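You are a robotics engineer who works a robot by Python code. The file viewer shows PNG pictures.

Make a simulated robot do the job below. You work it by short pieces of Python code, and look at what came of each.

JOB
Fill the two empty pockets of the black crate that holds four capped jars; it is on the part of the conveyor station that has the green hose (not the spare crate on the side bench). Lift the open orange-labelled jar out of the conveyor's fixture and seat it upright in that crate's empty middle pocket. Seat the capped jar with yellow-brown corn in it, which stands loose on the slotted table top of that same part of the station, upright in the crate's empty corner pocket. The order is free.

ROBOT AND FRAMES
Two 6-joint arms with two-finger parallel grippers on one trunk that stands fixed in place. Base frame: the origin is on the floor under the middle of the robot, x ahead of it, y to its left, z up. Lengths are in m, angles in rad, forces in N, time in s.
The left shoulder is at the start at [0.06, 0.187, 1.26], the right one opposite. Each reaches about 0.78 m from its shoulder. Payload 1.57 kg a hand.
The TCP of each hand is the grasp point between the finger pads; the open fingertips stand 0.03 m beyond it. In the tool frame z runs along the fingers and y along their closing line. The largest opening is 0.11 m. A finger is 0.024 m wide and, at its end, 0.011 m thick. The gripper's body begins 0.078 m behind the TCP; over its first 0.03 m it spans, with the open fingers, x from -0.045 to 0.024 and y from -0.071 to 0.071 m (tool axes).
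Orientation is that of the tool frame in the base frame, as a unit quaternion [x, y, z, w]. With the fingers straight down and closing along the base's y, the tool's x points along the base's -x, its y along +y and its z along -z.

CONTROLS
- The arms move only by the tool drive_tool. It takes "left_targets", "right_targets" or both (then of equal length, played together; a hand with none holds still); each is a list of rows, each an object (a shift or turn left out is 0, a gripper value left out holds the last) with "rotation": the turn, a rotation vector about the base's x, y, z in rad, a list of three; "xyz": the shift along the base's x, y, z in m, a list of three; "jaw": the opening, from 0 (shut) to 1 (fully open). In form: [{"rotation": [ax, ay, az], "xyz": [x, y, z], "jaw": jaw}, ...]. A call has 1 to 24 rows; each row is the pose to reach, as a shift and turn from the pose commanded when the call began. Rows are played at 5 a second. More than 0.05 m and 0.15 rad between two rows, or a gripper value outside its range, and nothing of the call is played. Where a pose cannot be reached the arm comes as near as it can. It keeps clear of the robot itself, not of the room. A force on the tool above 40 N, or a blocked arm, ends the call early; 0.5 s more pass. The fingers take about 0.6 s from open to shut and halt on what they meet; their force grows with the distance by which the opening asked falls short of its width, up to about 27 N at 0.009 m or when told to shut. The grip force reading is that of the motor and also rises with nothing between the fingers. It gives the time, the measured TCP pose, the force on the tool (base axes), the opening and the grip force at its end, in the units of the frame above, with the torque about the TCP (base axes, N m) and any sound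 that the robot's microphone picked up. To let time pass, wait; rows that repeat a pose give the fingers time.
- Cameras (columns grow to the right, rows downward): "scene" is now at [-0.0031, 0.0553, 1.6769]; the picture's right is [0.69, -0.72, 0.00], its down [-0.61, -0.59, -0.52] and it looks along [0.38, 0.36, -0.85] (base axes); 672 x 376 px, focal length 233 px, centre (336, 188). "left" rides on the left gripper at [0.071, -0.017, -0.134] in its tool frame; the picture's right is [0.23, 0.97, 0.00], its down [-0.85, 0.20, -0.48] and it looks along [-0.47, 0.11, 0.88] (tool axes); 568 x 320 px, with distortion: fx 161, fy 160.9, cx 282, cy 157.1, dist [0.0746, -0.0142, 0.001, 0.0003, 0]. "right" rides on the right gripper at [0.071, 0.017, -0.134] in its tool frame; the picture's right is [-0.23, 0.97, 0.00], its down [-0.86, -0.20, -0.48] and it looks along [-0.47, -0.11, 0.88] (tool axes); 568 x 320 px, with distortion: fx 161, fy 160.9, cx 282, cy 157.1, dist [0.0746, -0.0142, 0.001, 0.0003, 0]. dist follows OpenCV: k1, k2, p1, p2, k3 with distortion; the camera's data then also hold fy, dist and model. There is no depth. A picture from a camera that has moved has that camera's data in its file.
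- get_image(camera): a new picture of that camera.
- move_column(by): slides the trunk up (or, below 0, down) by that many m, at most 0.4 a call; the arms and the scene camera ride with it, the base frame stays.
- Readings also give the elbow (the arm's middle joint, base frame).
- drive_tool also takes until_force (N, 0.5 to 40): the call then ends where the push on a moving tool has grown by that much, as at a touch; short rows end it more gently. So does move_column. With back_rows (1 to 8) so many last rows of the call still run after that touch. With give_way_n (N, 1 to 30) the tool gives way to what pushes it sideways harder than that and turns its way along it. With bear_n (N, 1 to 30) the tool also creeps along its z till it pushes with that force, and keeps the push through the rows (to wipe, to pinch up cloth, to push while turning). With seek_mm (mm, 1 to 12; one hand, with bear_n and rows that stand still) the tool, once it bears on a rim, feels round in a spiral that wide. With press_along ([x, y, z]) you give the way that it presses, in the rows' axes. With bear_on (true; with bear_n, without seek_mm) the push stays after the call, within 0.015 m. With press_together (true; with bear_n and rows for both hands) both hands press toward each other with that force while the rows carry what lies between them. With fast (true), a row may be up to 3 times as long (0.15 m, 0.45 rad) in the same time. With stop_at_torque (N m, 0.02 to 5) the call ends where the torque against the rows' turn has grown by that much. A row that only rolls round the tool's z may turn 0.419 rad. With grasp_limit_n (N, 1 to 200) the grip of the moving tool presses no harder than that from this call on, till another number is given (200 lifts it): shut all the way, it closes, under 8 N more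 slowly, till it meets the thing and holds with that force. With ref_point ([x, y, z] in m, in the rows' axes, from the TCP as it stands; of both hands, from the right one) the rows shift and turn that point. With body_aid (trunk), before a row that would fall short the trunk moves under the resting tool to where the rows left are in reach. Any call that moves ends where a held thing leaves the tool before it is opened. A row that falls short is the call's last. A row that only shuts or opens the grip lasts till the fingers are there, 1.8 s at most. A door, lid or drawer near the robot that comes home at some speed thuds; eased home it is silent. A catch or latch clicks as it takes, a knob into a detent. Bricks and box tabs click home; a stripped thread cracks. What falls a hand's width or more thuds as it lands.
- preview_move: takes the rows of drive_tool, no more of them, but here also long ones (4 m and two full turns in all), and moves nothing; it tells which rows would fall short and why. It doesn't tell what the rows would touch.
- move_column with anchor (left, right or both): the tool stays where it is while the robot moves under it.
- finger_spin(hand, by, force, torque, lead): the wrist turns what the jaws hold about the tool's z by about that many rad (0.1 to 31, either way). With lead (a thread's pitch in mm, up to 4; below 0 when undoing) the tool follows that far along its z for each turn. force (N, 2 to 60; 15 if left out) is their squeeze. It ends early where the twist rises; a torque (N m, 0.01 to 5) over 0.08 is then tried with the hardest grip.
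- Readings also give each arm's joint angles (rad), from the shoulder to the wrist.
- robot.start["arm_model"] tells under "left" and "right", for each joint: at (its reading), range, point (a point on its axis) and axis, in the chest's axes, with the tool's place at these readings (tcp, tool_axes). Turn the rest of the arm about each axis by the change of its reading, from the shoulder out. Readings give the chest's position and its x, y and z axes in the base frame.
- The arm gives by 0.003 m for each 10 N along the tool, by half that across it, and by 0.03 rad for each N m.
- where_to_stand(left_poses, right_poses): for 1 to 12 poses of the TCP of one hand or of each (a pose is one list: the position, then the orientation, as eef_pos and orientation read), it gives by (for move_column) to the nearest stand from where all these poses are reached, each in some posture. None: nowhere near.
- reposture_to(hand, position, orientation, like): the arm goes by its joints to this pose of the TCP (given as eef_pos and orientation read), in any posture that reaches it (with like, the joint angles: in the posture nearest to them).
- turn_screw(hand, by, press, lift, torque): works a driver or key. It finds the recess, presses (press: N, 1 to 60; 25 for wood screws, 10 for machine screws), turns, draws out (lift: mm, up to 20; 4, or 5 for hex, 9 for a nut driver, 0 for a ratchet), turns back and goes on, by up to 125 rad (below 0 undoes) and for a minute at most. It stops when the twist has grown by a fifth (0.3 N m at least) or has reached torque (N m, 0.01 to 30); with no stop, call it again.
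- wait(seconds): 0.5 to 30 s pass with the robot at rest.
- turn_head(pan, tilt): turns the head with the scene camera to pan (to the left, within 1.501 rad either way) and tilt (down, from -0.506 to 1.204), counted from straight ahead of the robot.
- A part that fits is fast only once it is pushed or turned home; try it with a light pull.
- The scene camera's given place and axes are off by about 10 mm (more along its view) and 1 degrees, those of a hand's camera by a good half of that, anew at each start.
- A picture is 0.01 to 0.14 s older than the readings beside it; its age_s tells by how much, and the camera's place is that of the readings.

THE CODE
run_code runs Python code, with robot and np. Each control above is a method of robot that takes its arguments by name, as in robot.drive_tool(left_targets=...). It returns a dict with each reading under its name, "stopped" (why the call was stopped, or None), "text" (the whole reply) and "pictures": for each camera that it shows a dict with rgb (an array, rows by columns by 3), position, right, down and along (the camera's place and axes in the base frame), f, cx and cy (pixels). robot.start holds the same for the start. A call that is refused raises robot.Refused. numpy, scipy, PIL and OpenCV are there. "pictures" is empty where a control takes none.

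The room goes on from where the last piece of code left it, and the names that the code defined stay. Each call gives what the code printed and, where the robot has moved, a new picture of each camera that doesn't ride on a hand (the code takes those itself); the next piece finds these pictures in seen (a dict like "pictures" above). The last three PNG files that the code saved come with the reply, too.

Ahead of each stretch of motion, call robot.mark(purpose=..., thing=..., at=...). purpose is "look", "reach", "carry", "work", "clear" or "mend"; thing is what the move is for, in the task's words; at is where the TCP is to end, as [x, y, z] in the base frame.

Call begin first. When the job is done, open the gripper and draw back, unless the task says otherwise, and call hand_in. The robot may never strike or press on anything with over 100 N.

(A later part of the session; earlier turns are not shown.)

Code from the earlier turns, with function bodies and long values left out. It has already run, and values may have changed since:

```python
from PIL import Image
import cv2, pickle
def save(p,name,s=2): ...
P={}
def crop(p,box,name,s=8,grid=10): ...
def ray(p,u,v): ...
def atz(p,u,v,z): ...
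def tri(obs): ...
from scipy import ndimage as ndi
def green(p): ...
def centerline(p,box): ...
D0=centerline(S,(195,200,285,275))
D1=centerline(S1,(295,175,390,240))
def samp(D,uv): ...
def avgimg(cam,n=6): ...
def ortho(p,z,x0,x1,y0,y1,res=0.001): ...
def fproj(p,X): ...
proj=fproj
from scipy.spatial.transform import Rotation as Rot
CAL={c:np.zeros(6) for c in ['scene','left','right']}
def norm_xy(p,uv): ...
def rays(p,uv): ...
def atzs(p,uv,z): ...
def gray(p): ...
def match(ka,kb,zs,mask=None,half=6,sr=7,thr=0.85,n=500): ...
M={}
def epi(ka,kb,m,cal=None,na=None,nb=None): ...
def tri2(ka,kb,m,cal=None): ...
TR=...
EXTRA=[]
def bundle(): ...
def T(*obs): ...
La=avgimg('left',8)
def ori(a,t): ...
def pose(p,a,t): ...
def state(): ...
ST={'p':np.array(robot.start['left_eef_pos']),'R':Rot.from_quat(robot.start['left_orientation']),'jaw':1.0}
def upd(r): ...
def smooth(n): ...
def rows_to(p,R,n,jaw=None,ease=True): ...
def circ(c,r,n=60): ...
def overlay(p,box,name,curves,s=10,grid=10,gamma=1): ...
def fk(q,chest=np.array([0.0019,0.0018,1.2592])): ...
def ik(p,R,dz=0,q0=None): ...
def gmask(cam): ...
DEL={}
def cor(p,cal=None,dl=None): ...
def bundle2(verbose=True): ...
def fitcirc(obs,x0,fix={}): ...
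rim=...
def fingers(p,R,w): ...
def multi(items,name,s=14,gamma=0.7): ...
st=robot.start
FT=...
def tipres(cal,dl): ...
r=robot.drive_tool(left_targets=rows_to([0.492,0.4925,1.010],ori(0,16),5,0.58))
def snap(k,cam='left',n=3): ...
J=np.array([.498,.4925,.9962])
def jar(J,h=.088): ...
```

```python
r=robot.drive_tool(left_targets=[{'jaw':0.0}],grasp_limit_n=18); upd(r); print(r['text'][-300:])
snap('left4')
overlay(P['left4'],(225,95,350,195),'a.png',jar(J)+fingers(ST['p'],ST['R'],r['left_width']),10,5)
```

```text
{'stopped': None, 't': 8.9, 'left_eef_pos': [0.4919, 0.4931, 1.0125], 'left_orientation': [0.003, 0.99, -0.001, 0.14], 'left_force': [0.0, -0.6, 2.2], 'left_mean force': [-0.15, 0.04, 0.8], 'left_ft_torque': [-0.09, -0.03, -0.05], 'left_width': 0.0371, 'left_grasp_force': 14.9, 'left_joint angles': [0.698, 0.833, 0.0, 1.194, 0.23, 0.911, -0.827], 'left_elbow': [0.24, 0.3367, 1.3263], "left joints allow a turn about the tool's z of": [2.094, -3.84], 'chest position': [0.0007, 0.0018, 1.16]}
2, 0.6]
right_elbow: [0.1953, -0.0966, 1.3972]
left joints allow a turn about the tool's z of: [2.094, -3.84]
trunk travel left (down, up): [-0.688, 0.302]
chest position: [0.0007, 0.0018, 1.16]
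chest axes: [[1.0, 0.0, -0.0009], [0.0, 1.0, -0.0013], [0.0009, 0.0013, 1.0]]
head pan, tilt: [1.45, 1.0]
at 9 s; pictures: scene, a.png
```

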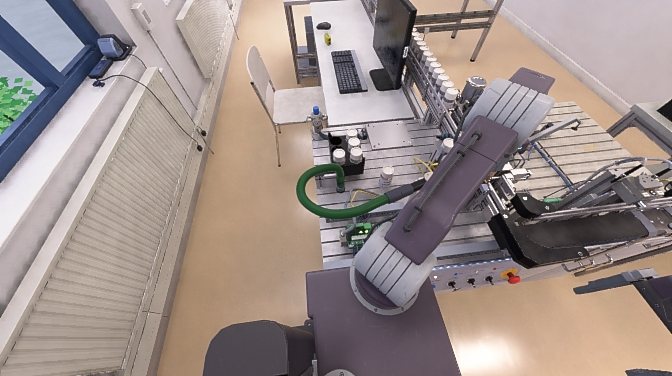

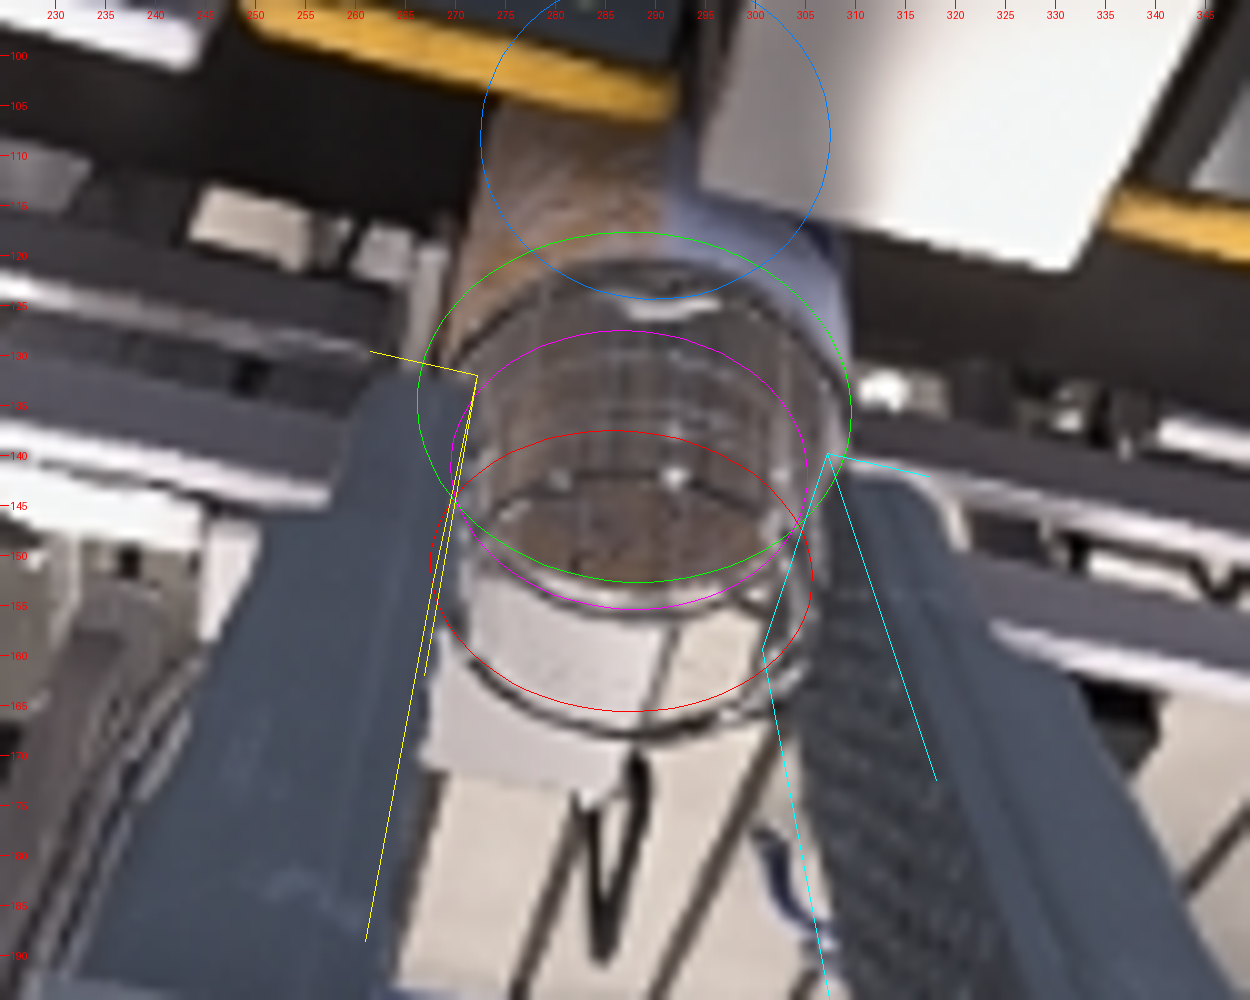

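```python
def gmask2():
    m=np.full((320,568),255,np.uint8); cv2.fillPoly(m,[np.array([(20,320),(95,205),(170,175),(235,118),(270,95),(312,100),(345,135),(450,230),(560,320)])],0); return m
zs=np.arange(0.76,1.0,0.02)
for a,b in [('left3','left2'),('left3','left1'),('left3','left4'),('left3','left0')]:
    M[a,b]=match(a,b,zs,mask=gmask2(),sr=5,thr=0.88)
for a,b in [('left1','left3'),('left0','left3'),('right0','left3')]:
    M[a,b]=match(a,b,zs,mask=gmask(P[a]['cam']),sr=4,thr=0.88)
del M['left3','left4']
tracks,XX=bundle2()
rim['left3']=[(268.7,155),(271.5,161),(276,164.7),(282,167.5),(288,168.3),(294,167.5),(305.3,156),(304.5,150),(297,143.7),(287,141.5),(278,143)]
print(fitcirc(rim,[.495,.494,1.0,.02]))
for z in (.996,.999): print(fitcirc({'left3':rim['left3']},[.495,.494,1.0,.02],{'z':z}))
print(fitcirc({k:rim[k] for k in ('left2','left3')},[.495,.494,1.0,.02]))
D3=centerline(P['scene3'],(290,158,390,220));Sc,S1c,S3c=cor(P['scene0']),cor(P['scene1']),cor(P['scene3'])
hose=[]
for uv in [(339.7,180),(339.3,172),(337,168),(332,166.5),(324,167.3),(315,170.3),(306,176),(301,183),(300,190),(303,199),(310,206),(322,211.5),(338,213.5),(355,211),(370,205.5),(382,199.5)]:
    zz=np.arange(0.76,1.12,0.002)
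    X=np.array([atz(S3c,*uv,z) for z in zz]); d1=samp(D1,proj(S1c,X)); d=samp(D0,proj(Sc,X))*(uv[0]<350)+d1; i=d.argmax(); hose.append(X[i])
    print(uv,round(samp(D3,np.array([uv]))[0],1),X[i],round(d[i],1), np.round((zz[d>d[i]-0.5].min(),zz[d>d[i]-0.5].max()),3))
print('sleeve',T(('scene1',380.5,214),('scene3',387,197.5)))
print('yellow bend',T(('scene1',355.5,203.3),('scene3',357,190.5),('scene0',263.5,218)))
```

```text
scene [ 0.0094 -0.0106  0.0098  0.004   0.0006  0.0148] +- [0.0016 0.0015 0.0019 0.0011 0.0015 0.0014]
left [-0.0029 -0.0071 -0.0022 -0.005  -0.0037  0.008 ] +- [0.0018 0.0017 0.0016 0.0005 0.0005 0.0008]
right [-0.011   0.0091  0.0156 -0.0002 -0.0014 -0.0108] +- [0.0022 0.0019 0.0016 0.0007 0.0007 0.001 ]
left0 150 0.06 [-0.0009 -0.0001 -0.0008 -0.0003  0.0005  0.0003]
left1 172 0.06 [-0.0005 -0.0002  0.001  -0.0005  0.0009  0.0008]
left2 134 0.08 [ 0.0006 -0.0001  0.      0.0004 -0.0002 -0.0001]
left3 93 0.07 [ 0.0006  0.0001 -0.0003  0.0001 -0.0014 -0.0008]
right0 155 0.07 [-0.0004  0.0004  0.0006  0.0007  0.0004 -0.0004]
right1 116 0.07 [-0.0001  0.0001  0.0001 -0.0007 -0.0004  0.0002]
scene0 176 0.04 [ 0.0007  0.0007 -0.0002  0.0005 -0.0002  0.0002]
scene1 277 0.03 [-0.0003 -0.0003  0.     -0.0003  0.0001  0.    ]
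scene2 137 0.02 [-0.0003 -0.0005  0.0003  0.0001 -0.0001 -0.0003]
scene3 22 0.07 [ 0.     -0.0001 -0.     -0.0002  0.0002  0.0002]
(array([0.4983, 0.4925, 0.9967, 0.0185]), array([-0.4, -0.4, -0.3,  0. ,  0.1,  0. , -0.3, -0.1,  0.4,  0.1,  1.3,
        0.1, -0.7,  0.9,  2.4,  2.1,  0.1, -0.6, -0.3,  0. ,  1.6,  1. ,
       -0.3, -0.4, -0.5,  0.2,  0.4,  0.3, -0.3,  0.2, -0.4, -0.8, -0.8]))
(array([0.4993, 0.4931, 0.996 , 0.0183]), array([ 0.2, -0.1, -0.3,  0.1,  0.2,  0. , -0.4,  0.3,  0.1, -0.1, -0. ]))
(array([0.4965, 0.4926, 0.999 , 0.0179]), array([ 0.2, -0.1, -0.3,  0.1,  0.2,  0. , -0.4,  0.3,  0.1, -0.1, -0. ]))
(array([0.4972, 0.4926, 0.9983, 0.018 ]), array([ 0. , -0. , -0. ,  0.3,  0.3,  0.1, -0.3, -0.2,  0.4,  0.4,  0.1,
       -0.2, -0.4,  0.1,  0.2,  0. , -0.4,  0.3, -0. , -0.2, -0.2]))
(339.7, 180) 3.1 [0.0238 0.6099 0.814 ] 6.3 [0.784 0.838]
(339.3, 172) 2.9 [0.0243 0.6251 0.846 ] 5.7 [0.818 0.872]
(337, 168) 3.3 [0.0116 0.5882 0.92  ] 6.1 [0.906 0.938]
(332, 166.5) 3.6 [-0.0073  0.5671  0.958 ] 6.6 [0.942 0.976]
(324, 167.3) 3.1 [-0.0343  0.5484  0.982 ] 6.3 [0.968 1.014]
(315, 170.3) 3.7 [-0.0638  0.5449  0.976 ] 7.2 [0.962 0.996]
(306, 176) 3.8 [-0.094   0.5308  0.97  ] 7.7 [0.946 0.996]
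(301, 183) 4.1 [-0.1086  0.4919  0.99  ] 8.2 [0.946 1.014]
(300, 190) 4.2 [-0.1137  0.4739  0.98  ] 8.4 [0.958 1.004]
(303, 199) 4.2 [-0.106   0.4402  0.982 ] 8.5 [0.962 0.998]
(310, 206) 3.9 [-0.0872  0.4144  0.982 ] 8.3 [0.966 0.994]
(322, 211.5) 4.2 [-0.0545  0.3809  1.004 ] 7.8 [0.99  1.016]
(338, 213.5) 4.3 [-0.0126  0.3672  1.008 ] 8.0 [0.994 1.034]
(355, 211) 4.5 [0.0313 0.3606 1.024 ] 4.1 [1.    1.044]
(370, 205.5) 4.1 [0.0771 0.381  1.006 ] 4.0 [0.98  1.036]
(382, 199.5) 4.4 [0.1115 0.3907 1.014 ] 3.8 [0.988 1.038]
sleeve (array([0.1199, 0.3863, 1.0312]), [array([0.5, 0.2]), array([-0.5, -0.2])])
yellow bend (array([0.0824, 0.5507, 0.8155]), [array([0.1, 0.2]), array([-0. ,  0.2]), array([-0.3, -0.3])])
at 9 s; pictures: none, as the robot has not moved
```

```python
from scipy.interpolate import BSpline
J=np.array([.4975,.4926,.998]); 
# jar in camera/tool terms: use corrected camera of left3 as the reference of the true tool pose
def true_tool(k):
    p=P[k]; a=cor(p,None,{}); b=cor(p)
    Ma=np.stack([a['right'],a['down'],a['along']],1);Mb=np.stack([b['right'],b['down'],b['along']],1); D=Mb@Ma.T
    return b['position']+D@(p['tcp']-a['position']), Rot.from_matrix(D)*p['R']
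tp,tR=true_tool('left3'); Jt=tR.inv().apply(J-tp); Jax=tR.inv().apply([0,0,1.]); print(tp,Jt,Jax)
def path_rows(ctrl,n,rot,jaw=None,p0=None,Rs=None,ramp=0.25):
    # ctrl: control points after the start; rot(s)->Rotation ; jaw(s)->opening ; s = fraction of length
    p0=ST['p'] if p0 is None else p0; Rs=ST['R'] if Rs is None else Rs
    C=np.vstack([p0,ctrl]); k=min(2,len(C)-1)
    sp=BSpline(np.r_[[0]*k,np.linspace(0,1,len(C)-k+1),[1]*k],C,k); Q=sp(np.linspace(0,1,1000))
    Ls=np.r_[0,np.cumsum(np.linalg.norm(np.diff(Q,axis=0),axis=1))]
    t=(np.arange(n)+.5)/n; v=np.sin(np.pi/2*np.clip(np.minimum(t,1-t)/ramp,0,1)); s=np.cumsum(v)/v.sum()
    rows=[];prev=(p0,Rs);mx=[0,0]
    for si in s:
        p=np.array([np.interp(si*Ls[-1],Ls,Q[:,i]) for i in range(3)]); Ri=rot(si)
        row={'xyz':(p-p0).tolist(),'rotation':(Ri*Rs.inv()).as_rotvec().tolist()}
        if jaw: row['jaw']=float(jaw(si))
        mx=[max(mx[0],np.linalg.norm(p-prev[0])),max(mx[1],(Ri*prev[1].inv()).magnitude())];prev=(p,Ri);rows.append(row)
    print('len',round(Ls[-1],3),'max step',np.round(mx,3))
    return rows
def ss(s,a,b):
    x=np.clip((s-a)/(b-a),0,1); return 0.5*x+0.5*x*x*(3-2*x)
CMD={'p':np.array([0.4928,0.4935,1.0117]),'R':ori(0,16)}
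def go(rows,**kw):
    pv=robot.preview_move(left_targets=rows)['text']
    if 'every row is in reach' not in pv: print(pv); raise Exception('not in reach')
    r=robot.drive_tool(left_targets=rows,**kw); upd(r)
    if r['stopped'] is None:
        CMD['p']=CMD['p']+rows[-1].get('xyz',0); CMD['R']=Rot.from_rotvec(rows[-1].get('rotation',[0,0,0]))*CMD['R']
    else: CMD['p']=ST['p'].copy();CMD['R']=ST['R']
    print('meas-cmd',ST['p']-CMD['p'],(ST['R']*CMD['R'].inv()).as_rotvec())
    return r
rows=path_rows([[.4928,.4935,1.05],[.4928,.4935,1.14],[.36,.555,1.14],[.13,.685,1.075]],22,lambda s:ori(72*ss(s,0.16,1),16),p0=CMD['p'],Rs=CMD['R'],ramp=0.3)
print(np.array([r_['xyz'] for r_ in rows])+CMD['p'])
robot.mark(purpose='carry',thing='open orange-labelled jar',at=[0.026,0.737,0.895])
r=go(rows)
snap('left5');snap('scene4','scene')
save(P['left5'],'a.png');crop(P['scene4'],(290,80,460,230),'b.png',7)
```

```text
[0.4902 0.4937 1.0111] [-0.0034 -0.001   0.0146] [-0.271  -0.0054 -0.9626]
len 0.524 max step [0.03  0.108]
[[0.4928 0.4935 1.0153]
 [0.4928 0.4935 1.0259]
 [0.4928 0.4935 1.043 ]
 [0.4928 0.4935 1.0655]
 [0.4928 0.4935 1.0922]
 [0.4855 0.4969 1.1199]
 [0.4623 0.5076 1.1353]
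 [0.435  0.5203 1.1398]
 [0.4076 0.5333 1.139 ]
 [0.3806 0.5471 1.1356]
 [0.354  0.5611 1.1309]
 [0.3276 0.5752 1.1256]
 [0.3013 0.5895 1.1198]
 [0.2752 0.6038 1.1136]
 [0.2492 0.6182 1.1071]
 [0.2232 0.6326 1.1004]
 [0.1982 0.6466 1.0938]
 [0.1756 0.6593 1.0877]
 [0.1565 0.6701 1.0824]
 [0.1421 0.6782 1.0784]
 [0.1331 0.6833 1.0759]
 [0.13   0.685  1.075 ]]
{'stopped': None, 't': 14.4, 'left_eef_pos': [0.1285, 0.6848, 1.0742], 'left_orientation': [-0.582, 0.801, 0.083, 0.113], 'left_force': [-0.1, 0.0, -1.0], 'left_ft_torque': [0.01, -0.03, -0.01], 'left_width': 0.0372, 'left_grasp_force': 16.2, 'left_joint angles': [1.461, 0.6, 0.0, 1.37, 0.07, 0.895, -0.241], 'left_elbow': [0.08, 0.3784, 1.3806], "left joints allow a turn about the tool's z of": [2.618, -3.142], 'chest position': [0.0008, 0.0021, 1.16]}
meas-cmd [-0.0015 -0.0002 -0.0008] [0.0024 0.0007 0.0003]
at 14 s; pictures: scene, a.png, b.png
```

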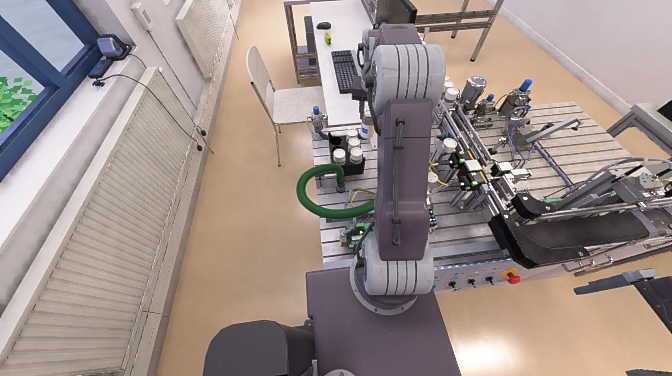

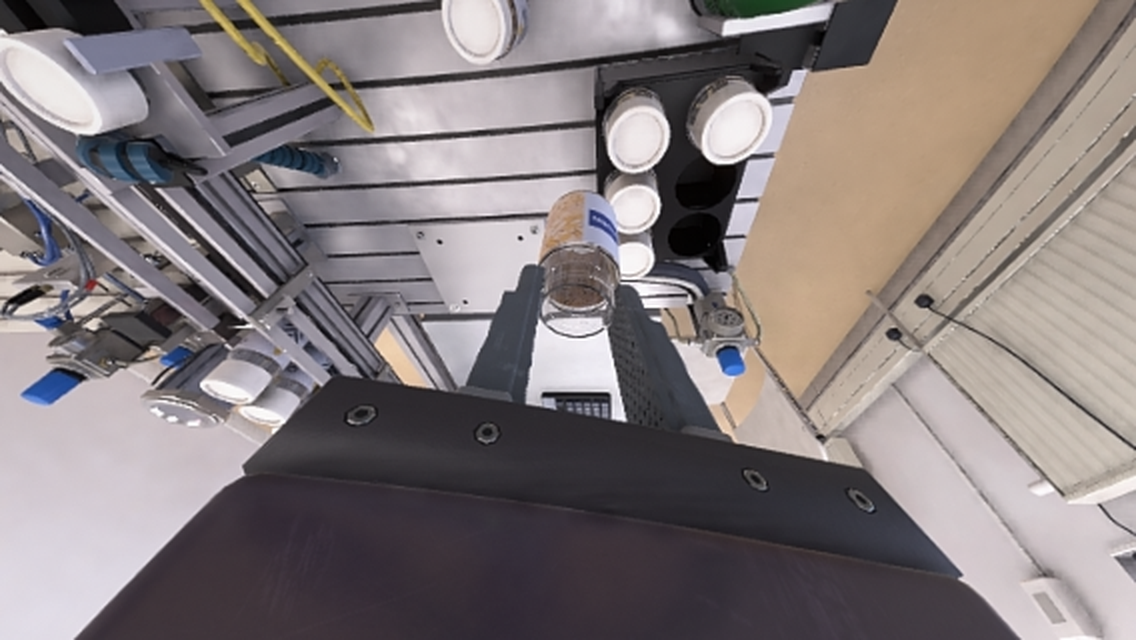

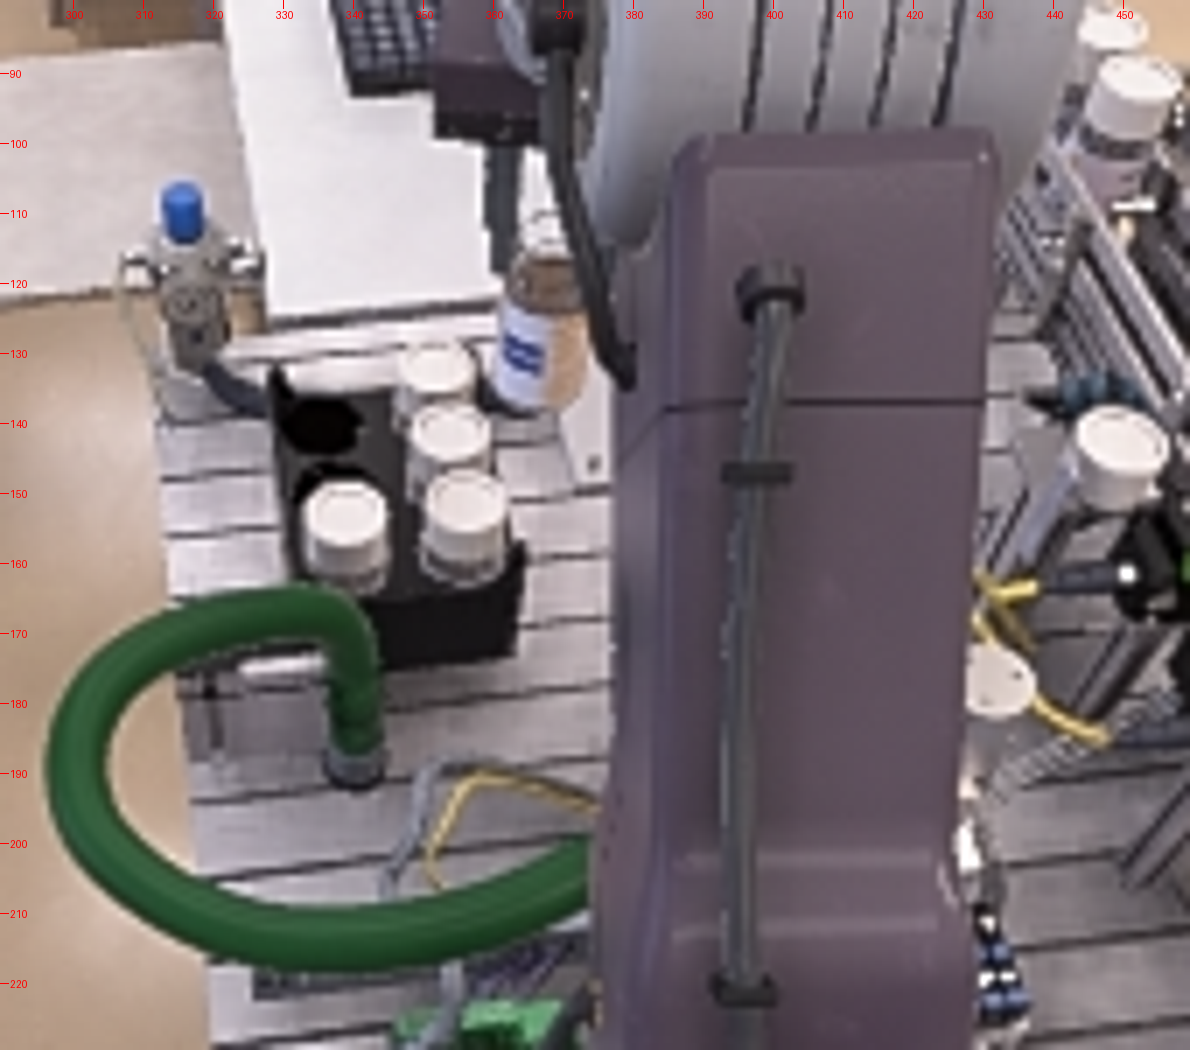

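```python
snap('left5',n=12)
def gam(p,g):
    q=dict(p); q['rgb']=(255*(p['rgb']/255.)**g).astype(np.uint8); return q
crop(gam(P['left5'],0.5),(285,20,405,145),'a.png',9,5)
def heldjar(p,Rr,h=.088):
    Jw=p+Rr.apply(Jt); ax=Rr.apply(Jax); e1=np.cross(ax,[1,0,0]);e1/=np.linalg.norm(e1);e2=np.cross(ax,e1);a=np.linspace(0,2*np.pi,60)[:,None]
    return [Jw-ax*d+rr*(np.cos(a)*e1+np.sin(a)*e2) for d,rr in [(0,.0183),(.026,.0233),(h,.0233)]]
overlay(P['left5'],(255,85,325,175),'b.png',heldjar(ST['p'],ST['R']),11,5)
crop(P['left5'],(195,90,285,165),'c.png',11,5)
```

```text
at 14 s; pictures: a.png, b.png, c.png
```

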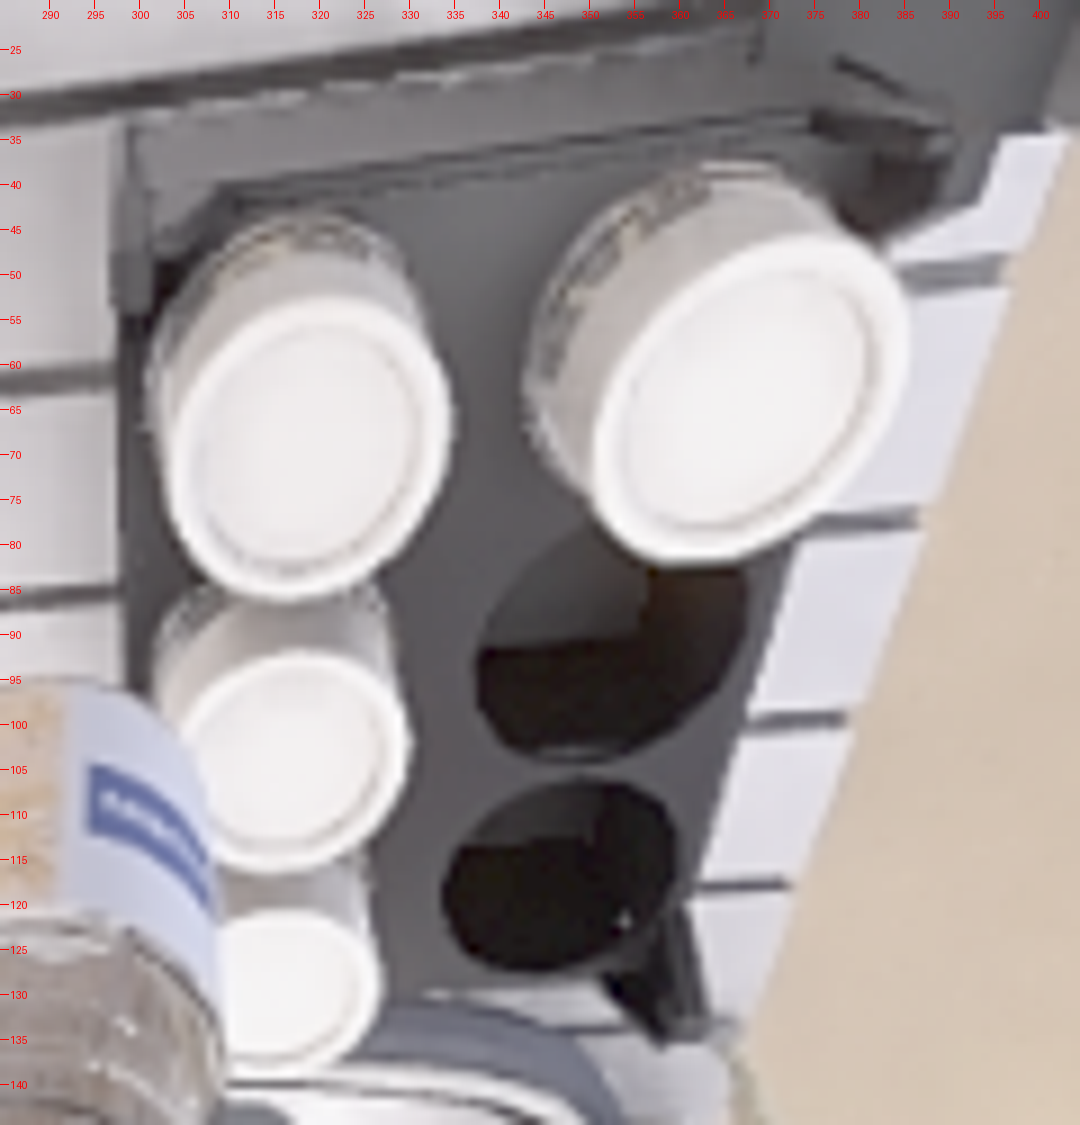

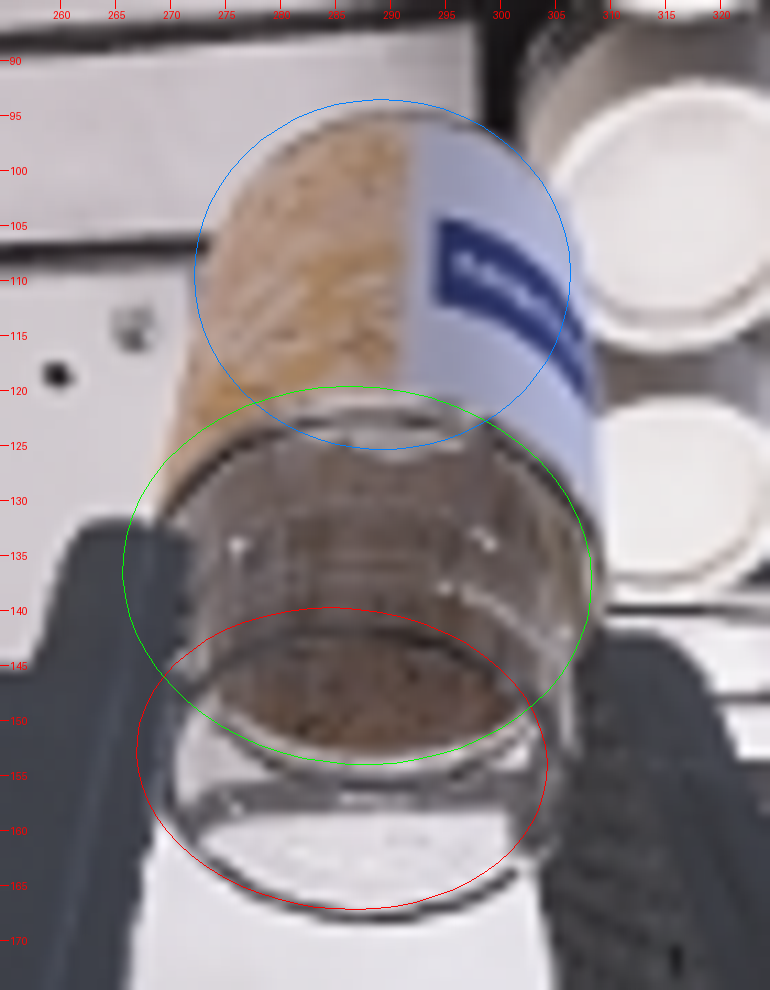

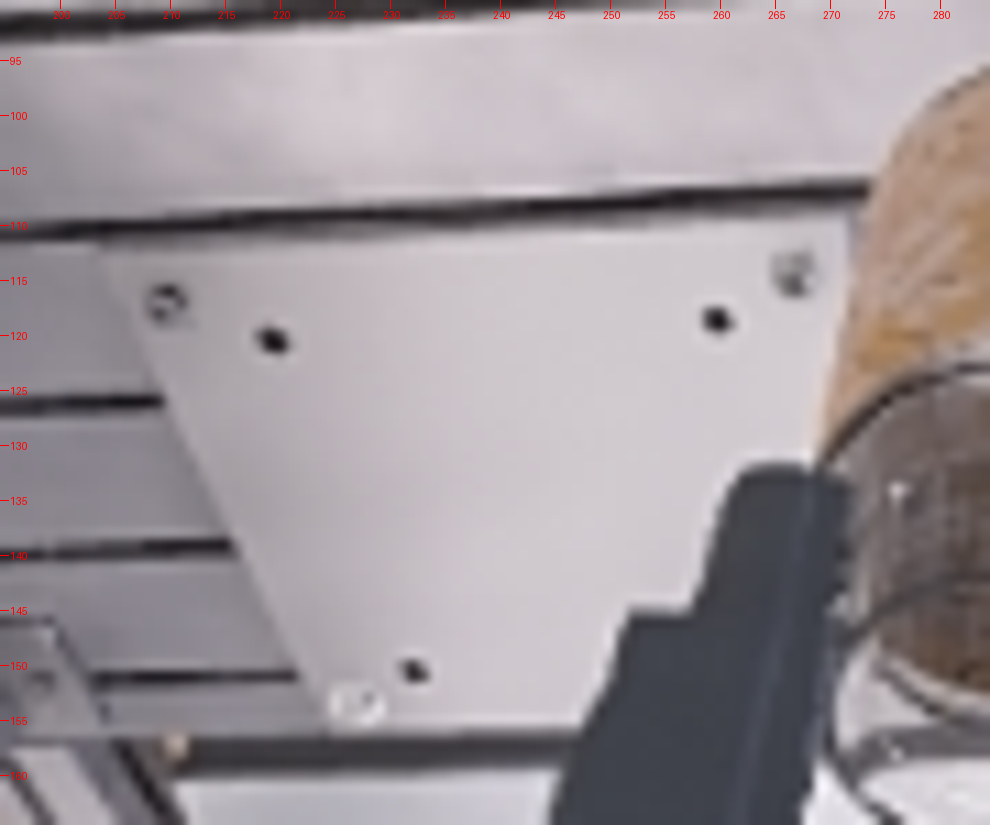

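```python
for k in ['left3','left4','left5']:
    p=P[k]; print(k,p['R'].inv().apply(p['position']-p['tcp']),p['R'].inv().apply(p['along']))
TR[0].append(('left5',259.6,118.6));TR[1].append(('left5',219.3,120.4));TR[2].append(('left5',232,150.4))
TR[0].append(('scene3',378.3,143.4));TR[1].append(('scene3',403.2,140.9));TR[2].append(('scene3',396.7,123.8))
zs=np.arange(0.76,1.0,0.02)
for a,b in [('left5','left0'),('left5','left1'),('left5','scene4'),('left5','scene3')]:
    M[a,b]=match(a,b,zs,mask=gmask2(),sr=5,thr=0.85)
for a,b in [('left0','left5'),('left1','left5'),('left0','scene4'),('right0','scene4')]:
    M[a,b]=match(a,b,zs,mask=gmask(P[a]['cam']),sr=4,thr=0.87)
print({k:len(v) for k,v in M.items() if 'left5' in k or 'scene4' in k})
tracks,XX=bundle2()
def edgepts(k,c,rad,sign,angs=None,win=2.5,g=1.0,minc=10,ch=None):
    # subpixel edge search along the normal of the projected circle; sign=+1 inside brighter
    C=cor(P[k]); G=gray(gam(P[k],g)); out=[]
    for a in np.radians(np.arange(0,360,10) if angs is None else angs):
        e=np.array([np.cos(a),np.sin(a),0]);t=np.array([-np.sin(a),np.cos(a),0])
        u=fproj(C,[c+rad*e,c+rad*e+1e-4*t,c+(rad+1e-4)*e]); tt=u[1]-u[0]; n=np.array([tt[1],-tt[0]]);n/=np.linalg.norm(n); n*=np.sign(n@(u[2]-u[0]))
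        s=np.arange(-win,win+.01,.1); q=u[0]+s[:,None]*n
        if q.min()<1: continue
        v=ndi.map_coordinates(G,[q[:,1],q[:,0]],order=3); d=-sign*ndi.gaussian_filter1d(v,3,order=1)*10; i=d.argmax()
        if d[i]>minc and 3<i<len(s)-4: out.append(q[i])
    return np.array(out)
def autofit(ks,x0,sign,fix={},it=3,**kw):
    x=np.array(x0,float)
    for i in range(it):
        obs={k:edgepts(k,x[:3],x[3],sign,win=(3.5 if i==0 else 1.8) if k.startswith('left') else 1.5,**kw) for k in ks}; obs={k:v for k,v in obs.items() if len(v)}
        for j in range(4):
            x,res=fitcirc(obs,x,fix); o=0; thr=max(0.35,2.2*np.median(abs(res)))
            for k in list(obs):
                n=len(obs[k]); obs[k]=obs[k][abs(res[o:o+n])<=thr];o+=n
                if not len(obs[k]): del obs[k]
    return x,{k:len(v) for k,v in obs.items()},round(float(np.std(res)),2)
for n,a,b in [('cap1',(315,130),(351.2,132.7)),('cap2',(316.5,104),(353.4,141.3)),('cap3',(318.7,69.5),(355.8,151.2)),('cap4',(367.5,64.5),(338.5,152.7))]:
    X,e=T(('left5',*a),('scene3',*b)); print(n,X,autofit(['left5','scene3','scene0','scene1'],[*X,.0215],1,minc=4))
print('corn',autofit(['left5','left0','left1','scene3'],[.2,.5905,.877,.0215],1,minc=4))
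X,e=T(('left5',346.5,117),('scene3',335.3,140.3),('scene0',216,187.3));print(X,e)
print('corner',autofit(['left5','scene3','scene0'],[*X,.025],-1,g=.5,minc=5))
pk={'left5':[(337.3,94),(338.5,99.5),(343,103.3),(349,104.3),(356,102.5),(362,98),(366.5,91),(367.5,86),(339,88),(344,81.5),(349,78.5)]}
for z in (.835,.84,.845,.85): print(fitcirc(pk,[.026,.745,z,.025],{'z':z})[0],autofit(['left5'],[*atzs(cor(P['left5']),[[346.5,117]],z)[0],.025],-1,fix={'z':z},g=.5,minc=5))
```

```text
left3 [ 0.0706 -0.0174 -0.1335] [-0.4662  0.1105  0.8778]
left4 [ 0.0719 -0.016  -0.1343] [-0.4669  0.1092  0.8776]
left5 [ 0.0697 -0.0153 -0.1342] [-0.4657  0.1086  0.8783]
{('left5', 'left0'): 4, ('left5', 'left1'): 2, ('left5', 'scene4'): 1, ('left5', 'scene3'): 2, ('left0', 'left5'): 13, ('left1', 'left5'): 7, ('left0', 'scene4'): 14, ('right0', 'scene4'): 36}
scene [ 0.01   -0.0118  0.0115  0.004   0.0001  0.0135] +- [0.0014 0.0013 0.0016 0.001  0.0013 0.0012]
left [-0.0015 -0.0058 -0.     -0.0051 -0.0038  0.0075] +- [0.0014 0.0014 0.0014 0.0005 0.0005 0.0008]
right [-0.0093  0.0092  0.0163 -0.0003 -0.0013 -0.0112] +- [0.0018 0.0018 0.0015 0.0007 0.0007 0.001 ]
left0 156 0.06 [-0.0014 -0.0001 -0.0012 -0.0004  0.0008  0.0003]
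left1 177 0.06 [-0.0008 -0.0003  0.0006 -0.0005  0.0012  0.0008]
left2 196 0.07 [0.0001 0.0001 0.0001 0.0005 0.0001 0.0001]
left3 151 0.06 [ 0.0006  0.0001 -0.0005  0.0003 -0.0012 -0.0007]
left5 18 0.05 [ 0.0015 -0.0001  0.001  -0.0002 -0.0011 -0.0004]
right0 161 0.08 [-0.0005  0.0004  0.0006  0.0007  0.0004 -0.0004]
right1 116 0.07 [ 0.      0.      0.0001 -0.0007 -0.0005  0.0001]
scene0 176 0.04 [-0.0003  0.0006 -0.0002  0.0007 -0.0002  0.0002]
scene1 277 0.03 [ 0.0001 -0.0003 -0.     -0.0003  0.0001 -0.0002]
scene2 137 0.02 [-0.     -0.0006  0.0003  0.     -0.0001 -0.0003]
scene3 26 0.07 [-0.     -0.     -0.0003 -0.0002  0.0001  0.0003]
scene4 46 0.1 [ 0.0004  0.0002  0.0003 -0.0002  0.0001  0.    ]
cap1 [0.0891 0.7652 0.9121] (array([0.0895, 0.7634, 0.9179, 0.0219]), {'left5': 17, 'scene3': 22, 'scene0': 16, 'scene1': 24}, 0.15)
cap2 [0.0891 0.71   0.9188] (array([0.0896, 0.7117, 0.9181, 0.0219]), {'left5': 18, 'scene3': 29, 'scene0': 28, 'scene1': 31}, 0.21)
cap3 [0.0893 0.6587 0.9195] (array([0.0893, 0.6603, 0.9186, 0.0216]), {'left5': 34, 'scene3': 33, 'scene0': 29, 'scene1': 35}, 0.21)
cap4 [0.0253 0.659  0.9207] (array([0.026 , 0.6595, 0.92  , 0.0221]), {'left5': 18, 'scene3': 30, 'scene0': 30, 'scene1': 30}, 0.15)
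corn (array([0.1998, 0.5916, 0.876 , 0.0213]), {'left5': 21, 'left0': 34, 'left1': 36, 'scene3': 26}, 0.16)
[0.0255 0.7605 0.8823] [array([0. , 0.1]), array([0.1, 0. ]), array([-0.,  0.])]
corner (array([0.0253, 0.7616, 0.8814, 0.0239]), {'left5': 31, 'scene3': 22, 'scene0': 22}, 0.17)
[0.011  0.7309 0.835  0.0278] (array([0.0107, 0.7902, 0.835 , 0.0279]), {'left5': 34}, 0.15)
[0.0125 0.7287 0.84   0.0274] (array([0.0123, 0.7871, 0.84  , 0.0275]), {'left5': 34}, 0.15)
[0.0141 0.7265 0.845  0.027 ] (array([0.0138, 0.7841, 0.845 , 0.0271]), {'left5': 34}, 0.15)
[0.0156 0.7244 0.85   0.0266] (array([0.0154, 0.781 , 0.85  , 0.0267]), {'left5': 34}, 0.15)
at 14 s; pictures: none, as the robot has not moved
```

```python
print(fitcirc(pk,[.026,.71,.8814,.024],{'z':.8814}))
def camM(k):
    c=cor(P[k]); return c['position'],np.stack([c['right'],c['down'],c['along']],1)
o3,M3=camM('left3'); Jc=M3.T@(J-o3); Ac=M3.T@np.array([0,0,1.])
print(fitcirc({k:rim[k] for k in ('left2','left3')},[.495,.494,1.0,.02])[0],fitcirc(rim,[.495,.494,1.0,.02])[0])
# camera in tool frame (nominal + calibration)
Mn=np.mean([P[k]['R'].inv().apply(np.stack([P[k]['right'],P[k]['down'],P[k]['along']])).T for k in ['left3','left4','left5']],0)
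def cam_in_tool():
    c=CAL['left']; return np.array([.071,-.0167,-.134])+Mn@c[3:], Mn@Rot.from_rotvec(c[:3]).as_matrix()
ot,Mt=cam_in_tool(); Jt=ot+Mt@Jc; Jax=Mt@Ac; print(Jt,Jax,ori(90,16).apply(Jt),ori(90,16).apply(Jax))
Jt[1]=0
tgt=np.array([.0257,.711,1.025])-ori(90,16).apply(Jt); print(tgt)
rows=path_rows([[.06,.695,1.06],tgt],7,lambda s:ori(72+18*s,16),p0=CMD['p'],Rs=CMD['R'],ramp=0.45)
r=go(rows)
snap('left6',n=12);snap('scene5','scene',6)
save(P['left6'],'a.png');crop(gam(P['left6'],.5),(210,20,340,175),'b.png',8,5);crop(P['scene5'],(290,80,410,230),'c.png',7)
```

```text
(array([0.0254, 0.7106, 0.8814, 0.024 ]), array([ 0.1,  0.1, -0.1, -0.1,  0.1, -0. , -0. ,  0.1,  0. ,  0.1, -0.2]))
[0.4974 0.493  0.9977 0.0181] [0.4981 0.4928 0.9967 0.0185]
[-0.0029 -0.0008  0.0141] [-0.271  -0.0042 -0.9626] [ 0.0008  0.0067 -0.0128] [ 0.0042 -0.0048  1.    ]
[0.0257 0.7043 1.0378]
len 0.113 max step [0.024 0.066]
{'stopped': None, 't': 16.2, 'left_eef_pos': [0.0241, 0.7057, 1.0376], 'left_orientation': [-0.7, 0.701, 0.099, 0.096], 'left_force': [0.3, -0.4, -0.8], 'left_ft_torque': [-0.04, -0.05, -0.01], 'left_width': 0.0372, 'left_grasp_force': 15.8, 'left_joint angles': [1.646, 0.702, 0.0, 1.337, 0.023, 0.824, -0.091], 'left_elbow': [0.0408, 0.3999, 1.3559], "left joints allow a turn about the tool's z of": [2.793, -2.967], 'chest position': [0.0006, 0.0023, 1.16]}
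meas-cmd [-0.0016  0.0014 -0.0002] [-0.0027  0.0044 -0.0008]
at 16 s; pictures: scene, a.png, b.png, c.png
```

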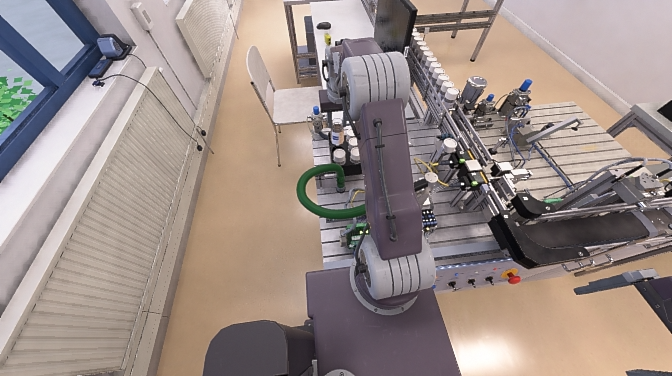

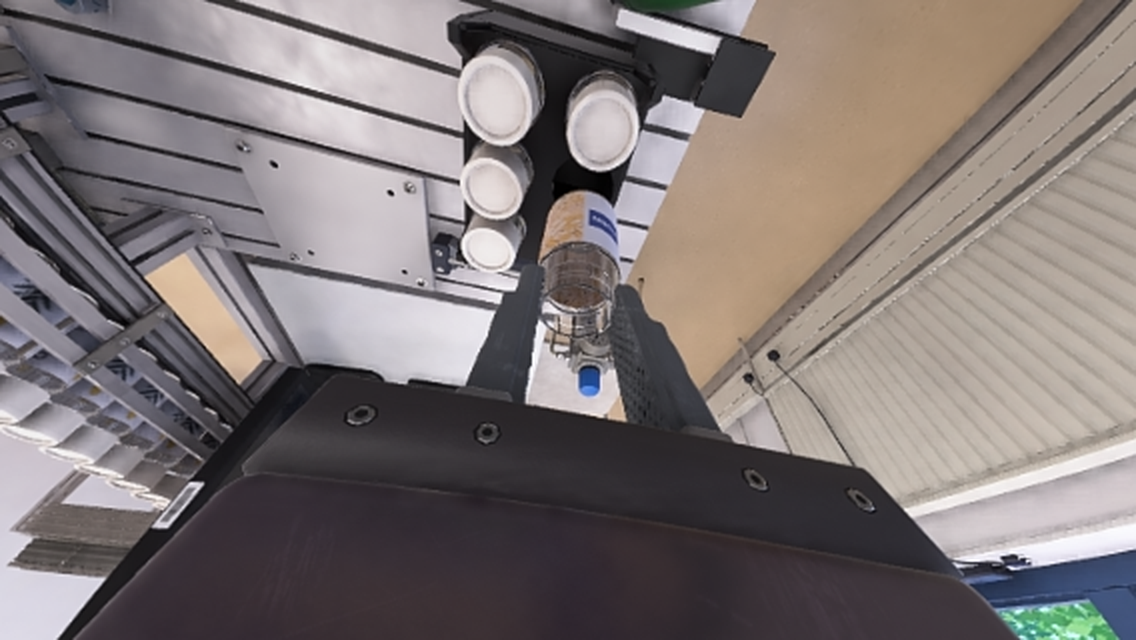

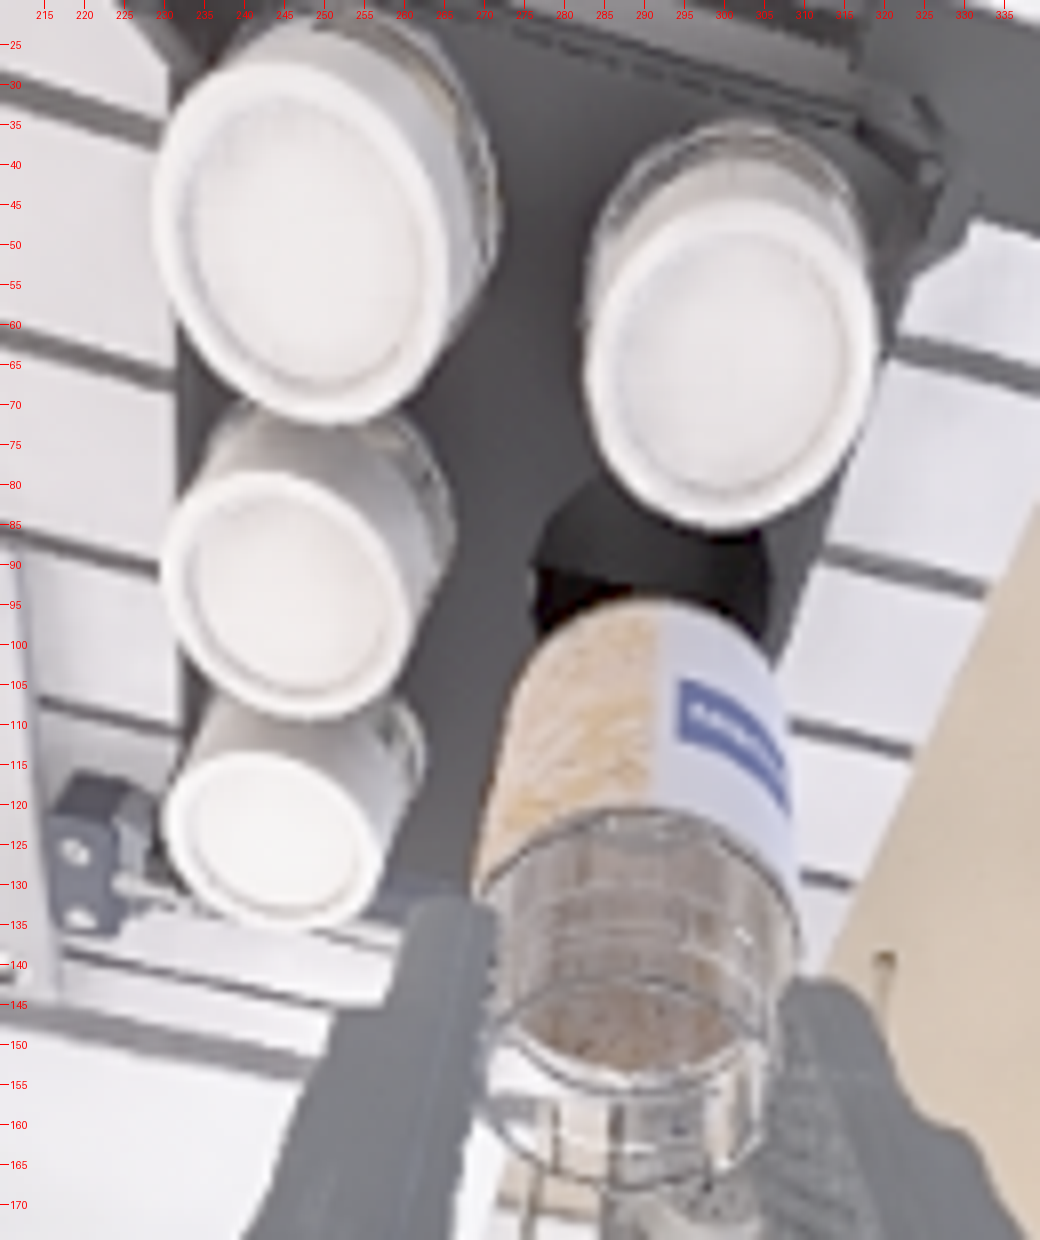

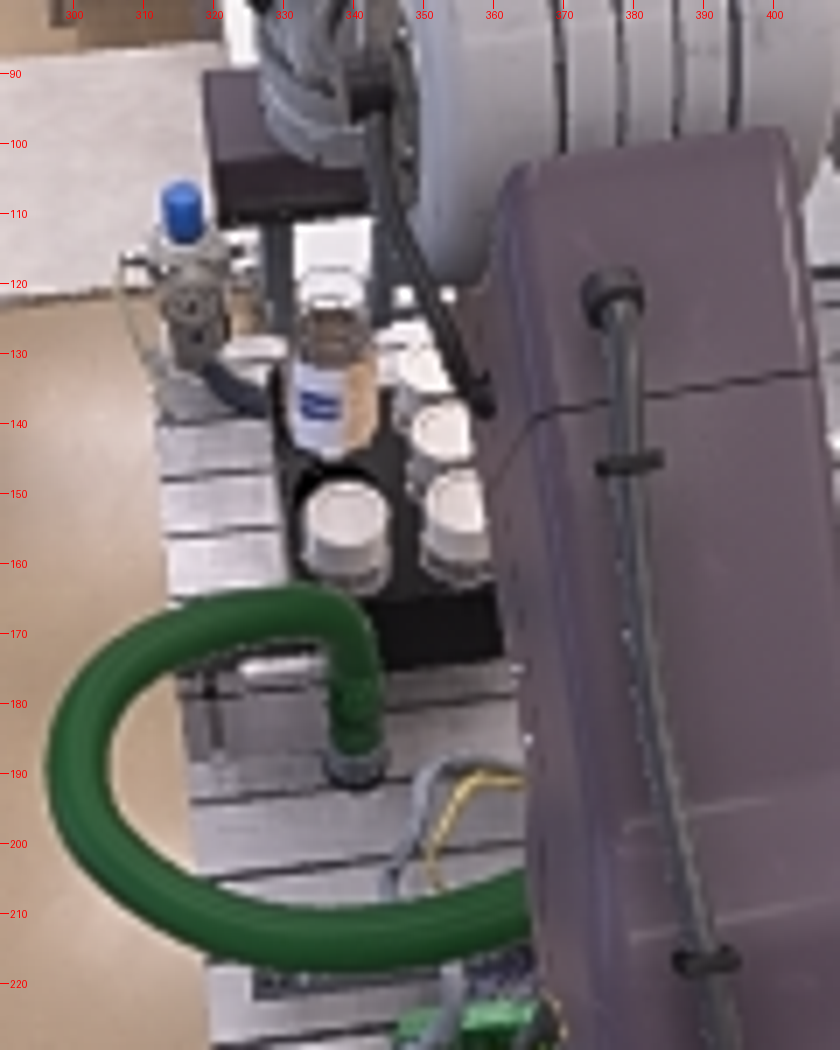

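```python
def blob(k,u,v,rad=2):
    G=gray(P[k]); u,v=int(round(u)),int(round(v)); W=G[v-rad-1:v+rad+2,u-rad-1:u+rad+2]; j,i=np.unravel_index(W.argmin(),W.shape); u+=i-rad-1;v+=j-rad-1
    W=G[v-rad:v+rad+1,u-rad:u+rad+1]; w=np.clip(np.percentile(W,70)-W,0,None); g=np.arange(-rad,rad+1)
    return (k,u+(w.sum(0)@g)/w.sum(),v+(w.sum(1)@g)/w.sum())
for t,uv in zip(TR[:3],[(195,96.5),(137,82),(155.5,126.5)]): t.append(blob('left6',*uv))
zs=np.arange(0.76,0.96,0.02)
for a,b in [('left6','left5'),('left5','left6'),('left6','scene5'),('left6','left0')]:
    M[a,b]=match(a,b,zs,mask=gmask2(),sr=4,thr=0.88)
for a,b in [('left0','left6'),('left1','left6'),('left0','scene5'),('right0','scene5')]:
    M[a,b]=match(a,b,zs,mask=gmask(P[a]['cam']),sr=4,thr=0.87)
CAPS={'cap1':[0.0895,0.7634,0.9179],'cap2':[0.0896,0.7117,0.9181],'cap3':[0.0893,0.6603,0.9186],'cap4':[0.026,0.6595,0.919]}
def capobs(k,c):
    x,n,s=autofit([k],[*c,.0216],1,fix={'z':c[2]},minc=4); print(k,x,n,s); return (k,*fproj(cor(P[k]),x[:3])[0])
CT={}
for n,c in CAPS.items():
    CT[n]=[capobs(k,c) for k in (['left5'] if n!='cap1' else [])+['left6','scene3','scene0','scene1']]; TR.append(CT[n])
tracks,XX=bundle2()
for n in CT: print(n,T(*CT[n]))
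pk['left6']=[(275.7,91),(276.5,97),(277.5,85.5),(281,81.7),(285,79.5),(305.2,88),(306,92),(305,98)]
print('corner',autofit(['left5','scene3','scene0'],[.0253,.7616,.8814,.024],-1,g=.5,minc=5))
print('mid',fitcirc(pk,[.026,.71,.8814,.024]))
o,Mx=camM('left6'); print('rim',o+Mx@Jc,'bottom',o+Mx@(Jc-.088*Ac))
```

```text
left6 [0.0903 0.7666 0.9179 0.0217] {'left6': 30} 0.12
scene3 [0.0897 0.7635 0.9179 0.0219] {'scene3': 23} 0.16
scene0 [0.0896 0.7651 0.9179 0.0242] {'scene0': 28} 0.28
scene1 [0.09   0.7633 0.9179 0.0222] {'scene1': 25} 0.12
left5 [0.0889 0.7121 0.9181 0.0214] {'left5': 32} 0.14
left6 [0.0899 0.7145 0.9181 0.0216] {'left6': 33} 0.13
scene3 [0.0905 0.7116 0.9181 0.0225] {'scene3': 36} 0.15
scene0 [0.0904 0.7114 0.9181 0.022 ] {'scene0': 30} 0.12
scene1 [0.0896 0.7111 0.9181 0.0218] {'scene1': 34} 0.15
left5 [0.0889 0.6605 0.9186 0.0214] {'left5': 35} 0.15
left6 [0.0896 0.6624 0.9186 0.0215] {'left6': 36} 0.11
scene3 [0.0901 0.6601 0.9186 0.0221] {'scene3': 33} 0.15
scene0 [0.0902 0.6598 0.9186 0.0219] {'scene0': 32} 0.14
scene1 [0.0896 0.6604 0.9186 0.0219] {'scene1': 36} 0.17
left5 [0.0246 0.6605 0.919  0.0213] {'left5': 34} 0.11
left6 [0.0254 0.6605 0.919  0.0228] {'left6': 36} 0.59
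scene3 [0.0259 0.66   0.919  0.0224] {'scene3': 31} 0.15
scene0 [0.0267 0.6603 0.919  0.0221] {'scene0': 34} 0.14
scene1 [0.026  0.6601 0.919  0.0223] {'scene1': 35} 0.18
scene [ 0.0106 -0.0129  0.0128  0.0041 -0.0001  0.0123] +- [0.0012 0.0011 0.0014 0.0009 0.0011 0.001 ]
left [-0.0005 -0.0043  0.0014 -0.0054 -0.0037  0.0072] +- [0.0012 0.0012 0.0012 0.0004 0.0005 0.0007]
right [-0.0081  0.009   0.0167 -0.0002 -0.0012 -0.0114] +- [0.0017 0.0018 0.0014 0.0007 0.0007 0.0009]
left0 164 0.06 [-0.0016 -0.0004 -0.0013 -0.0005  0.0009  0.0004]
left1 181 0.07 [-0.0009 -0.0003  0.0006 -0.0005  0.0013  0.0009]
left2 197 0.07 [-0.0001 -0.0001  0.0003  0.0006  0.0002  0.0001]
left3 152 0.06 [ 0.0006 -0.0001 -0.0002  0.0005 -0.0011 -0.0007]
left5 56 0.05 [ 0.0003  0.      0.0005 -0.0005 -0.0006 -0.0006]
left6 56 0.03 [ 0.0017  0.0006  0.0002  0.0002 -0.0009  0.0001]
right0 161 0.08 [-0.0004  0.0005  0.0007  0.0006  0.0005 -0.0004]
right1 116 0.06 [-0.     -0.0001  0.     -0.0006 -0.0006  0.0001]
scene0 180 0.04 [-0.0012  0.0007 -0.0002  0.0008 -0.0001  0.0002]
scene1 281 0.03 [ 0.0003 -0.0002 -0.0002 -0.0003  0.0002 -0.0002]
scene2 137 0.02 [ 0.0001 -0.0007  0.0003 -0.     -0.0002 -0.0002]
scene3 30 0.08 [ 0.0001 -0.0002 -0.0001 -0.0002 -0.      0.0004]
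scene4 46 0.1 [ 0.0005  0.0001  0.0002 -0.0002  0.0001  0.0001]
scene5 32 0.12 [ 0.0003  0.0001  0.0001 -0.0001  0.     -0.0001]
cap1 (array([0.0886, 0.7607, 0.923 ]), [array([0.2, 0. ]), array([ 0. , -0.1]), array([0.2, 0.1]), array([-0. , -0.1])])
cap2 (array([0.0893, 0.7117, 0.9197]), [array([-0.2, -0.1]), array([-0.1, -0.2]), array([-0.1,  0. ]), array([-0.1,  0. ]), array([ 0.1, -0.1])])
cap3 (array([0.0892, 0.6604, 0.9199]), [array([-0.1,  0. ]), array([-0.2, -0.1]), array([-0.1,  0. ]), array([-0.1, -0. ]), array([0.1, 0. ])])
cap4 (array([0.0254, 0.659 , 0.9221]), [array([ 0.2, -0.7]), array([-0.1,  0.9]), array([ 0.1, -0. ]), array([-0.1,  0.1]), array([ 0.1, -0. ])])
corner (array([0.0254, 0.761 , 0.8836, 0.0237]), {'left5': 33, 'scene3': 26, 'scene0': 32}, 0.22)
mid (array([0.0247, 0.7116, 0.8803, 0.0242]), array([ 0.1,  0.1, -0.1, -0.1,  0.1, -0. ,  0. ,  0.1,  0. ,  0.1, -0.1,
        0.2, -0.2,  0.3, -0. , -0.3, -0. ,  0.1,  0. ]))
rim [0.0254 0.7119 1.025 ] bottom [0.0246 0.712  0.937 ]
at 16 s; pictures: none, as the robot has not moved
```

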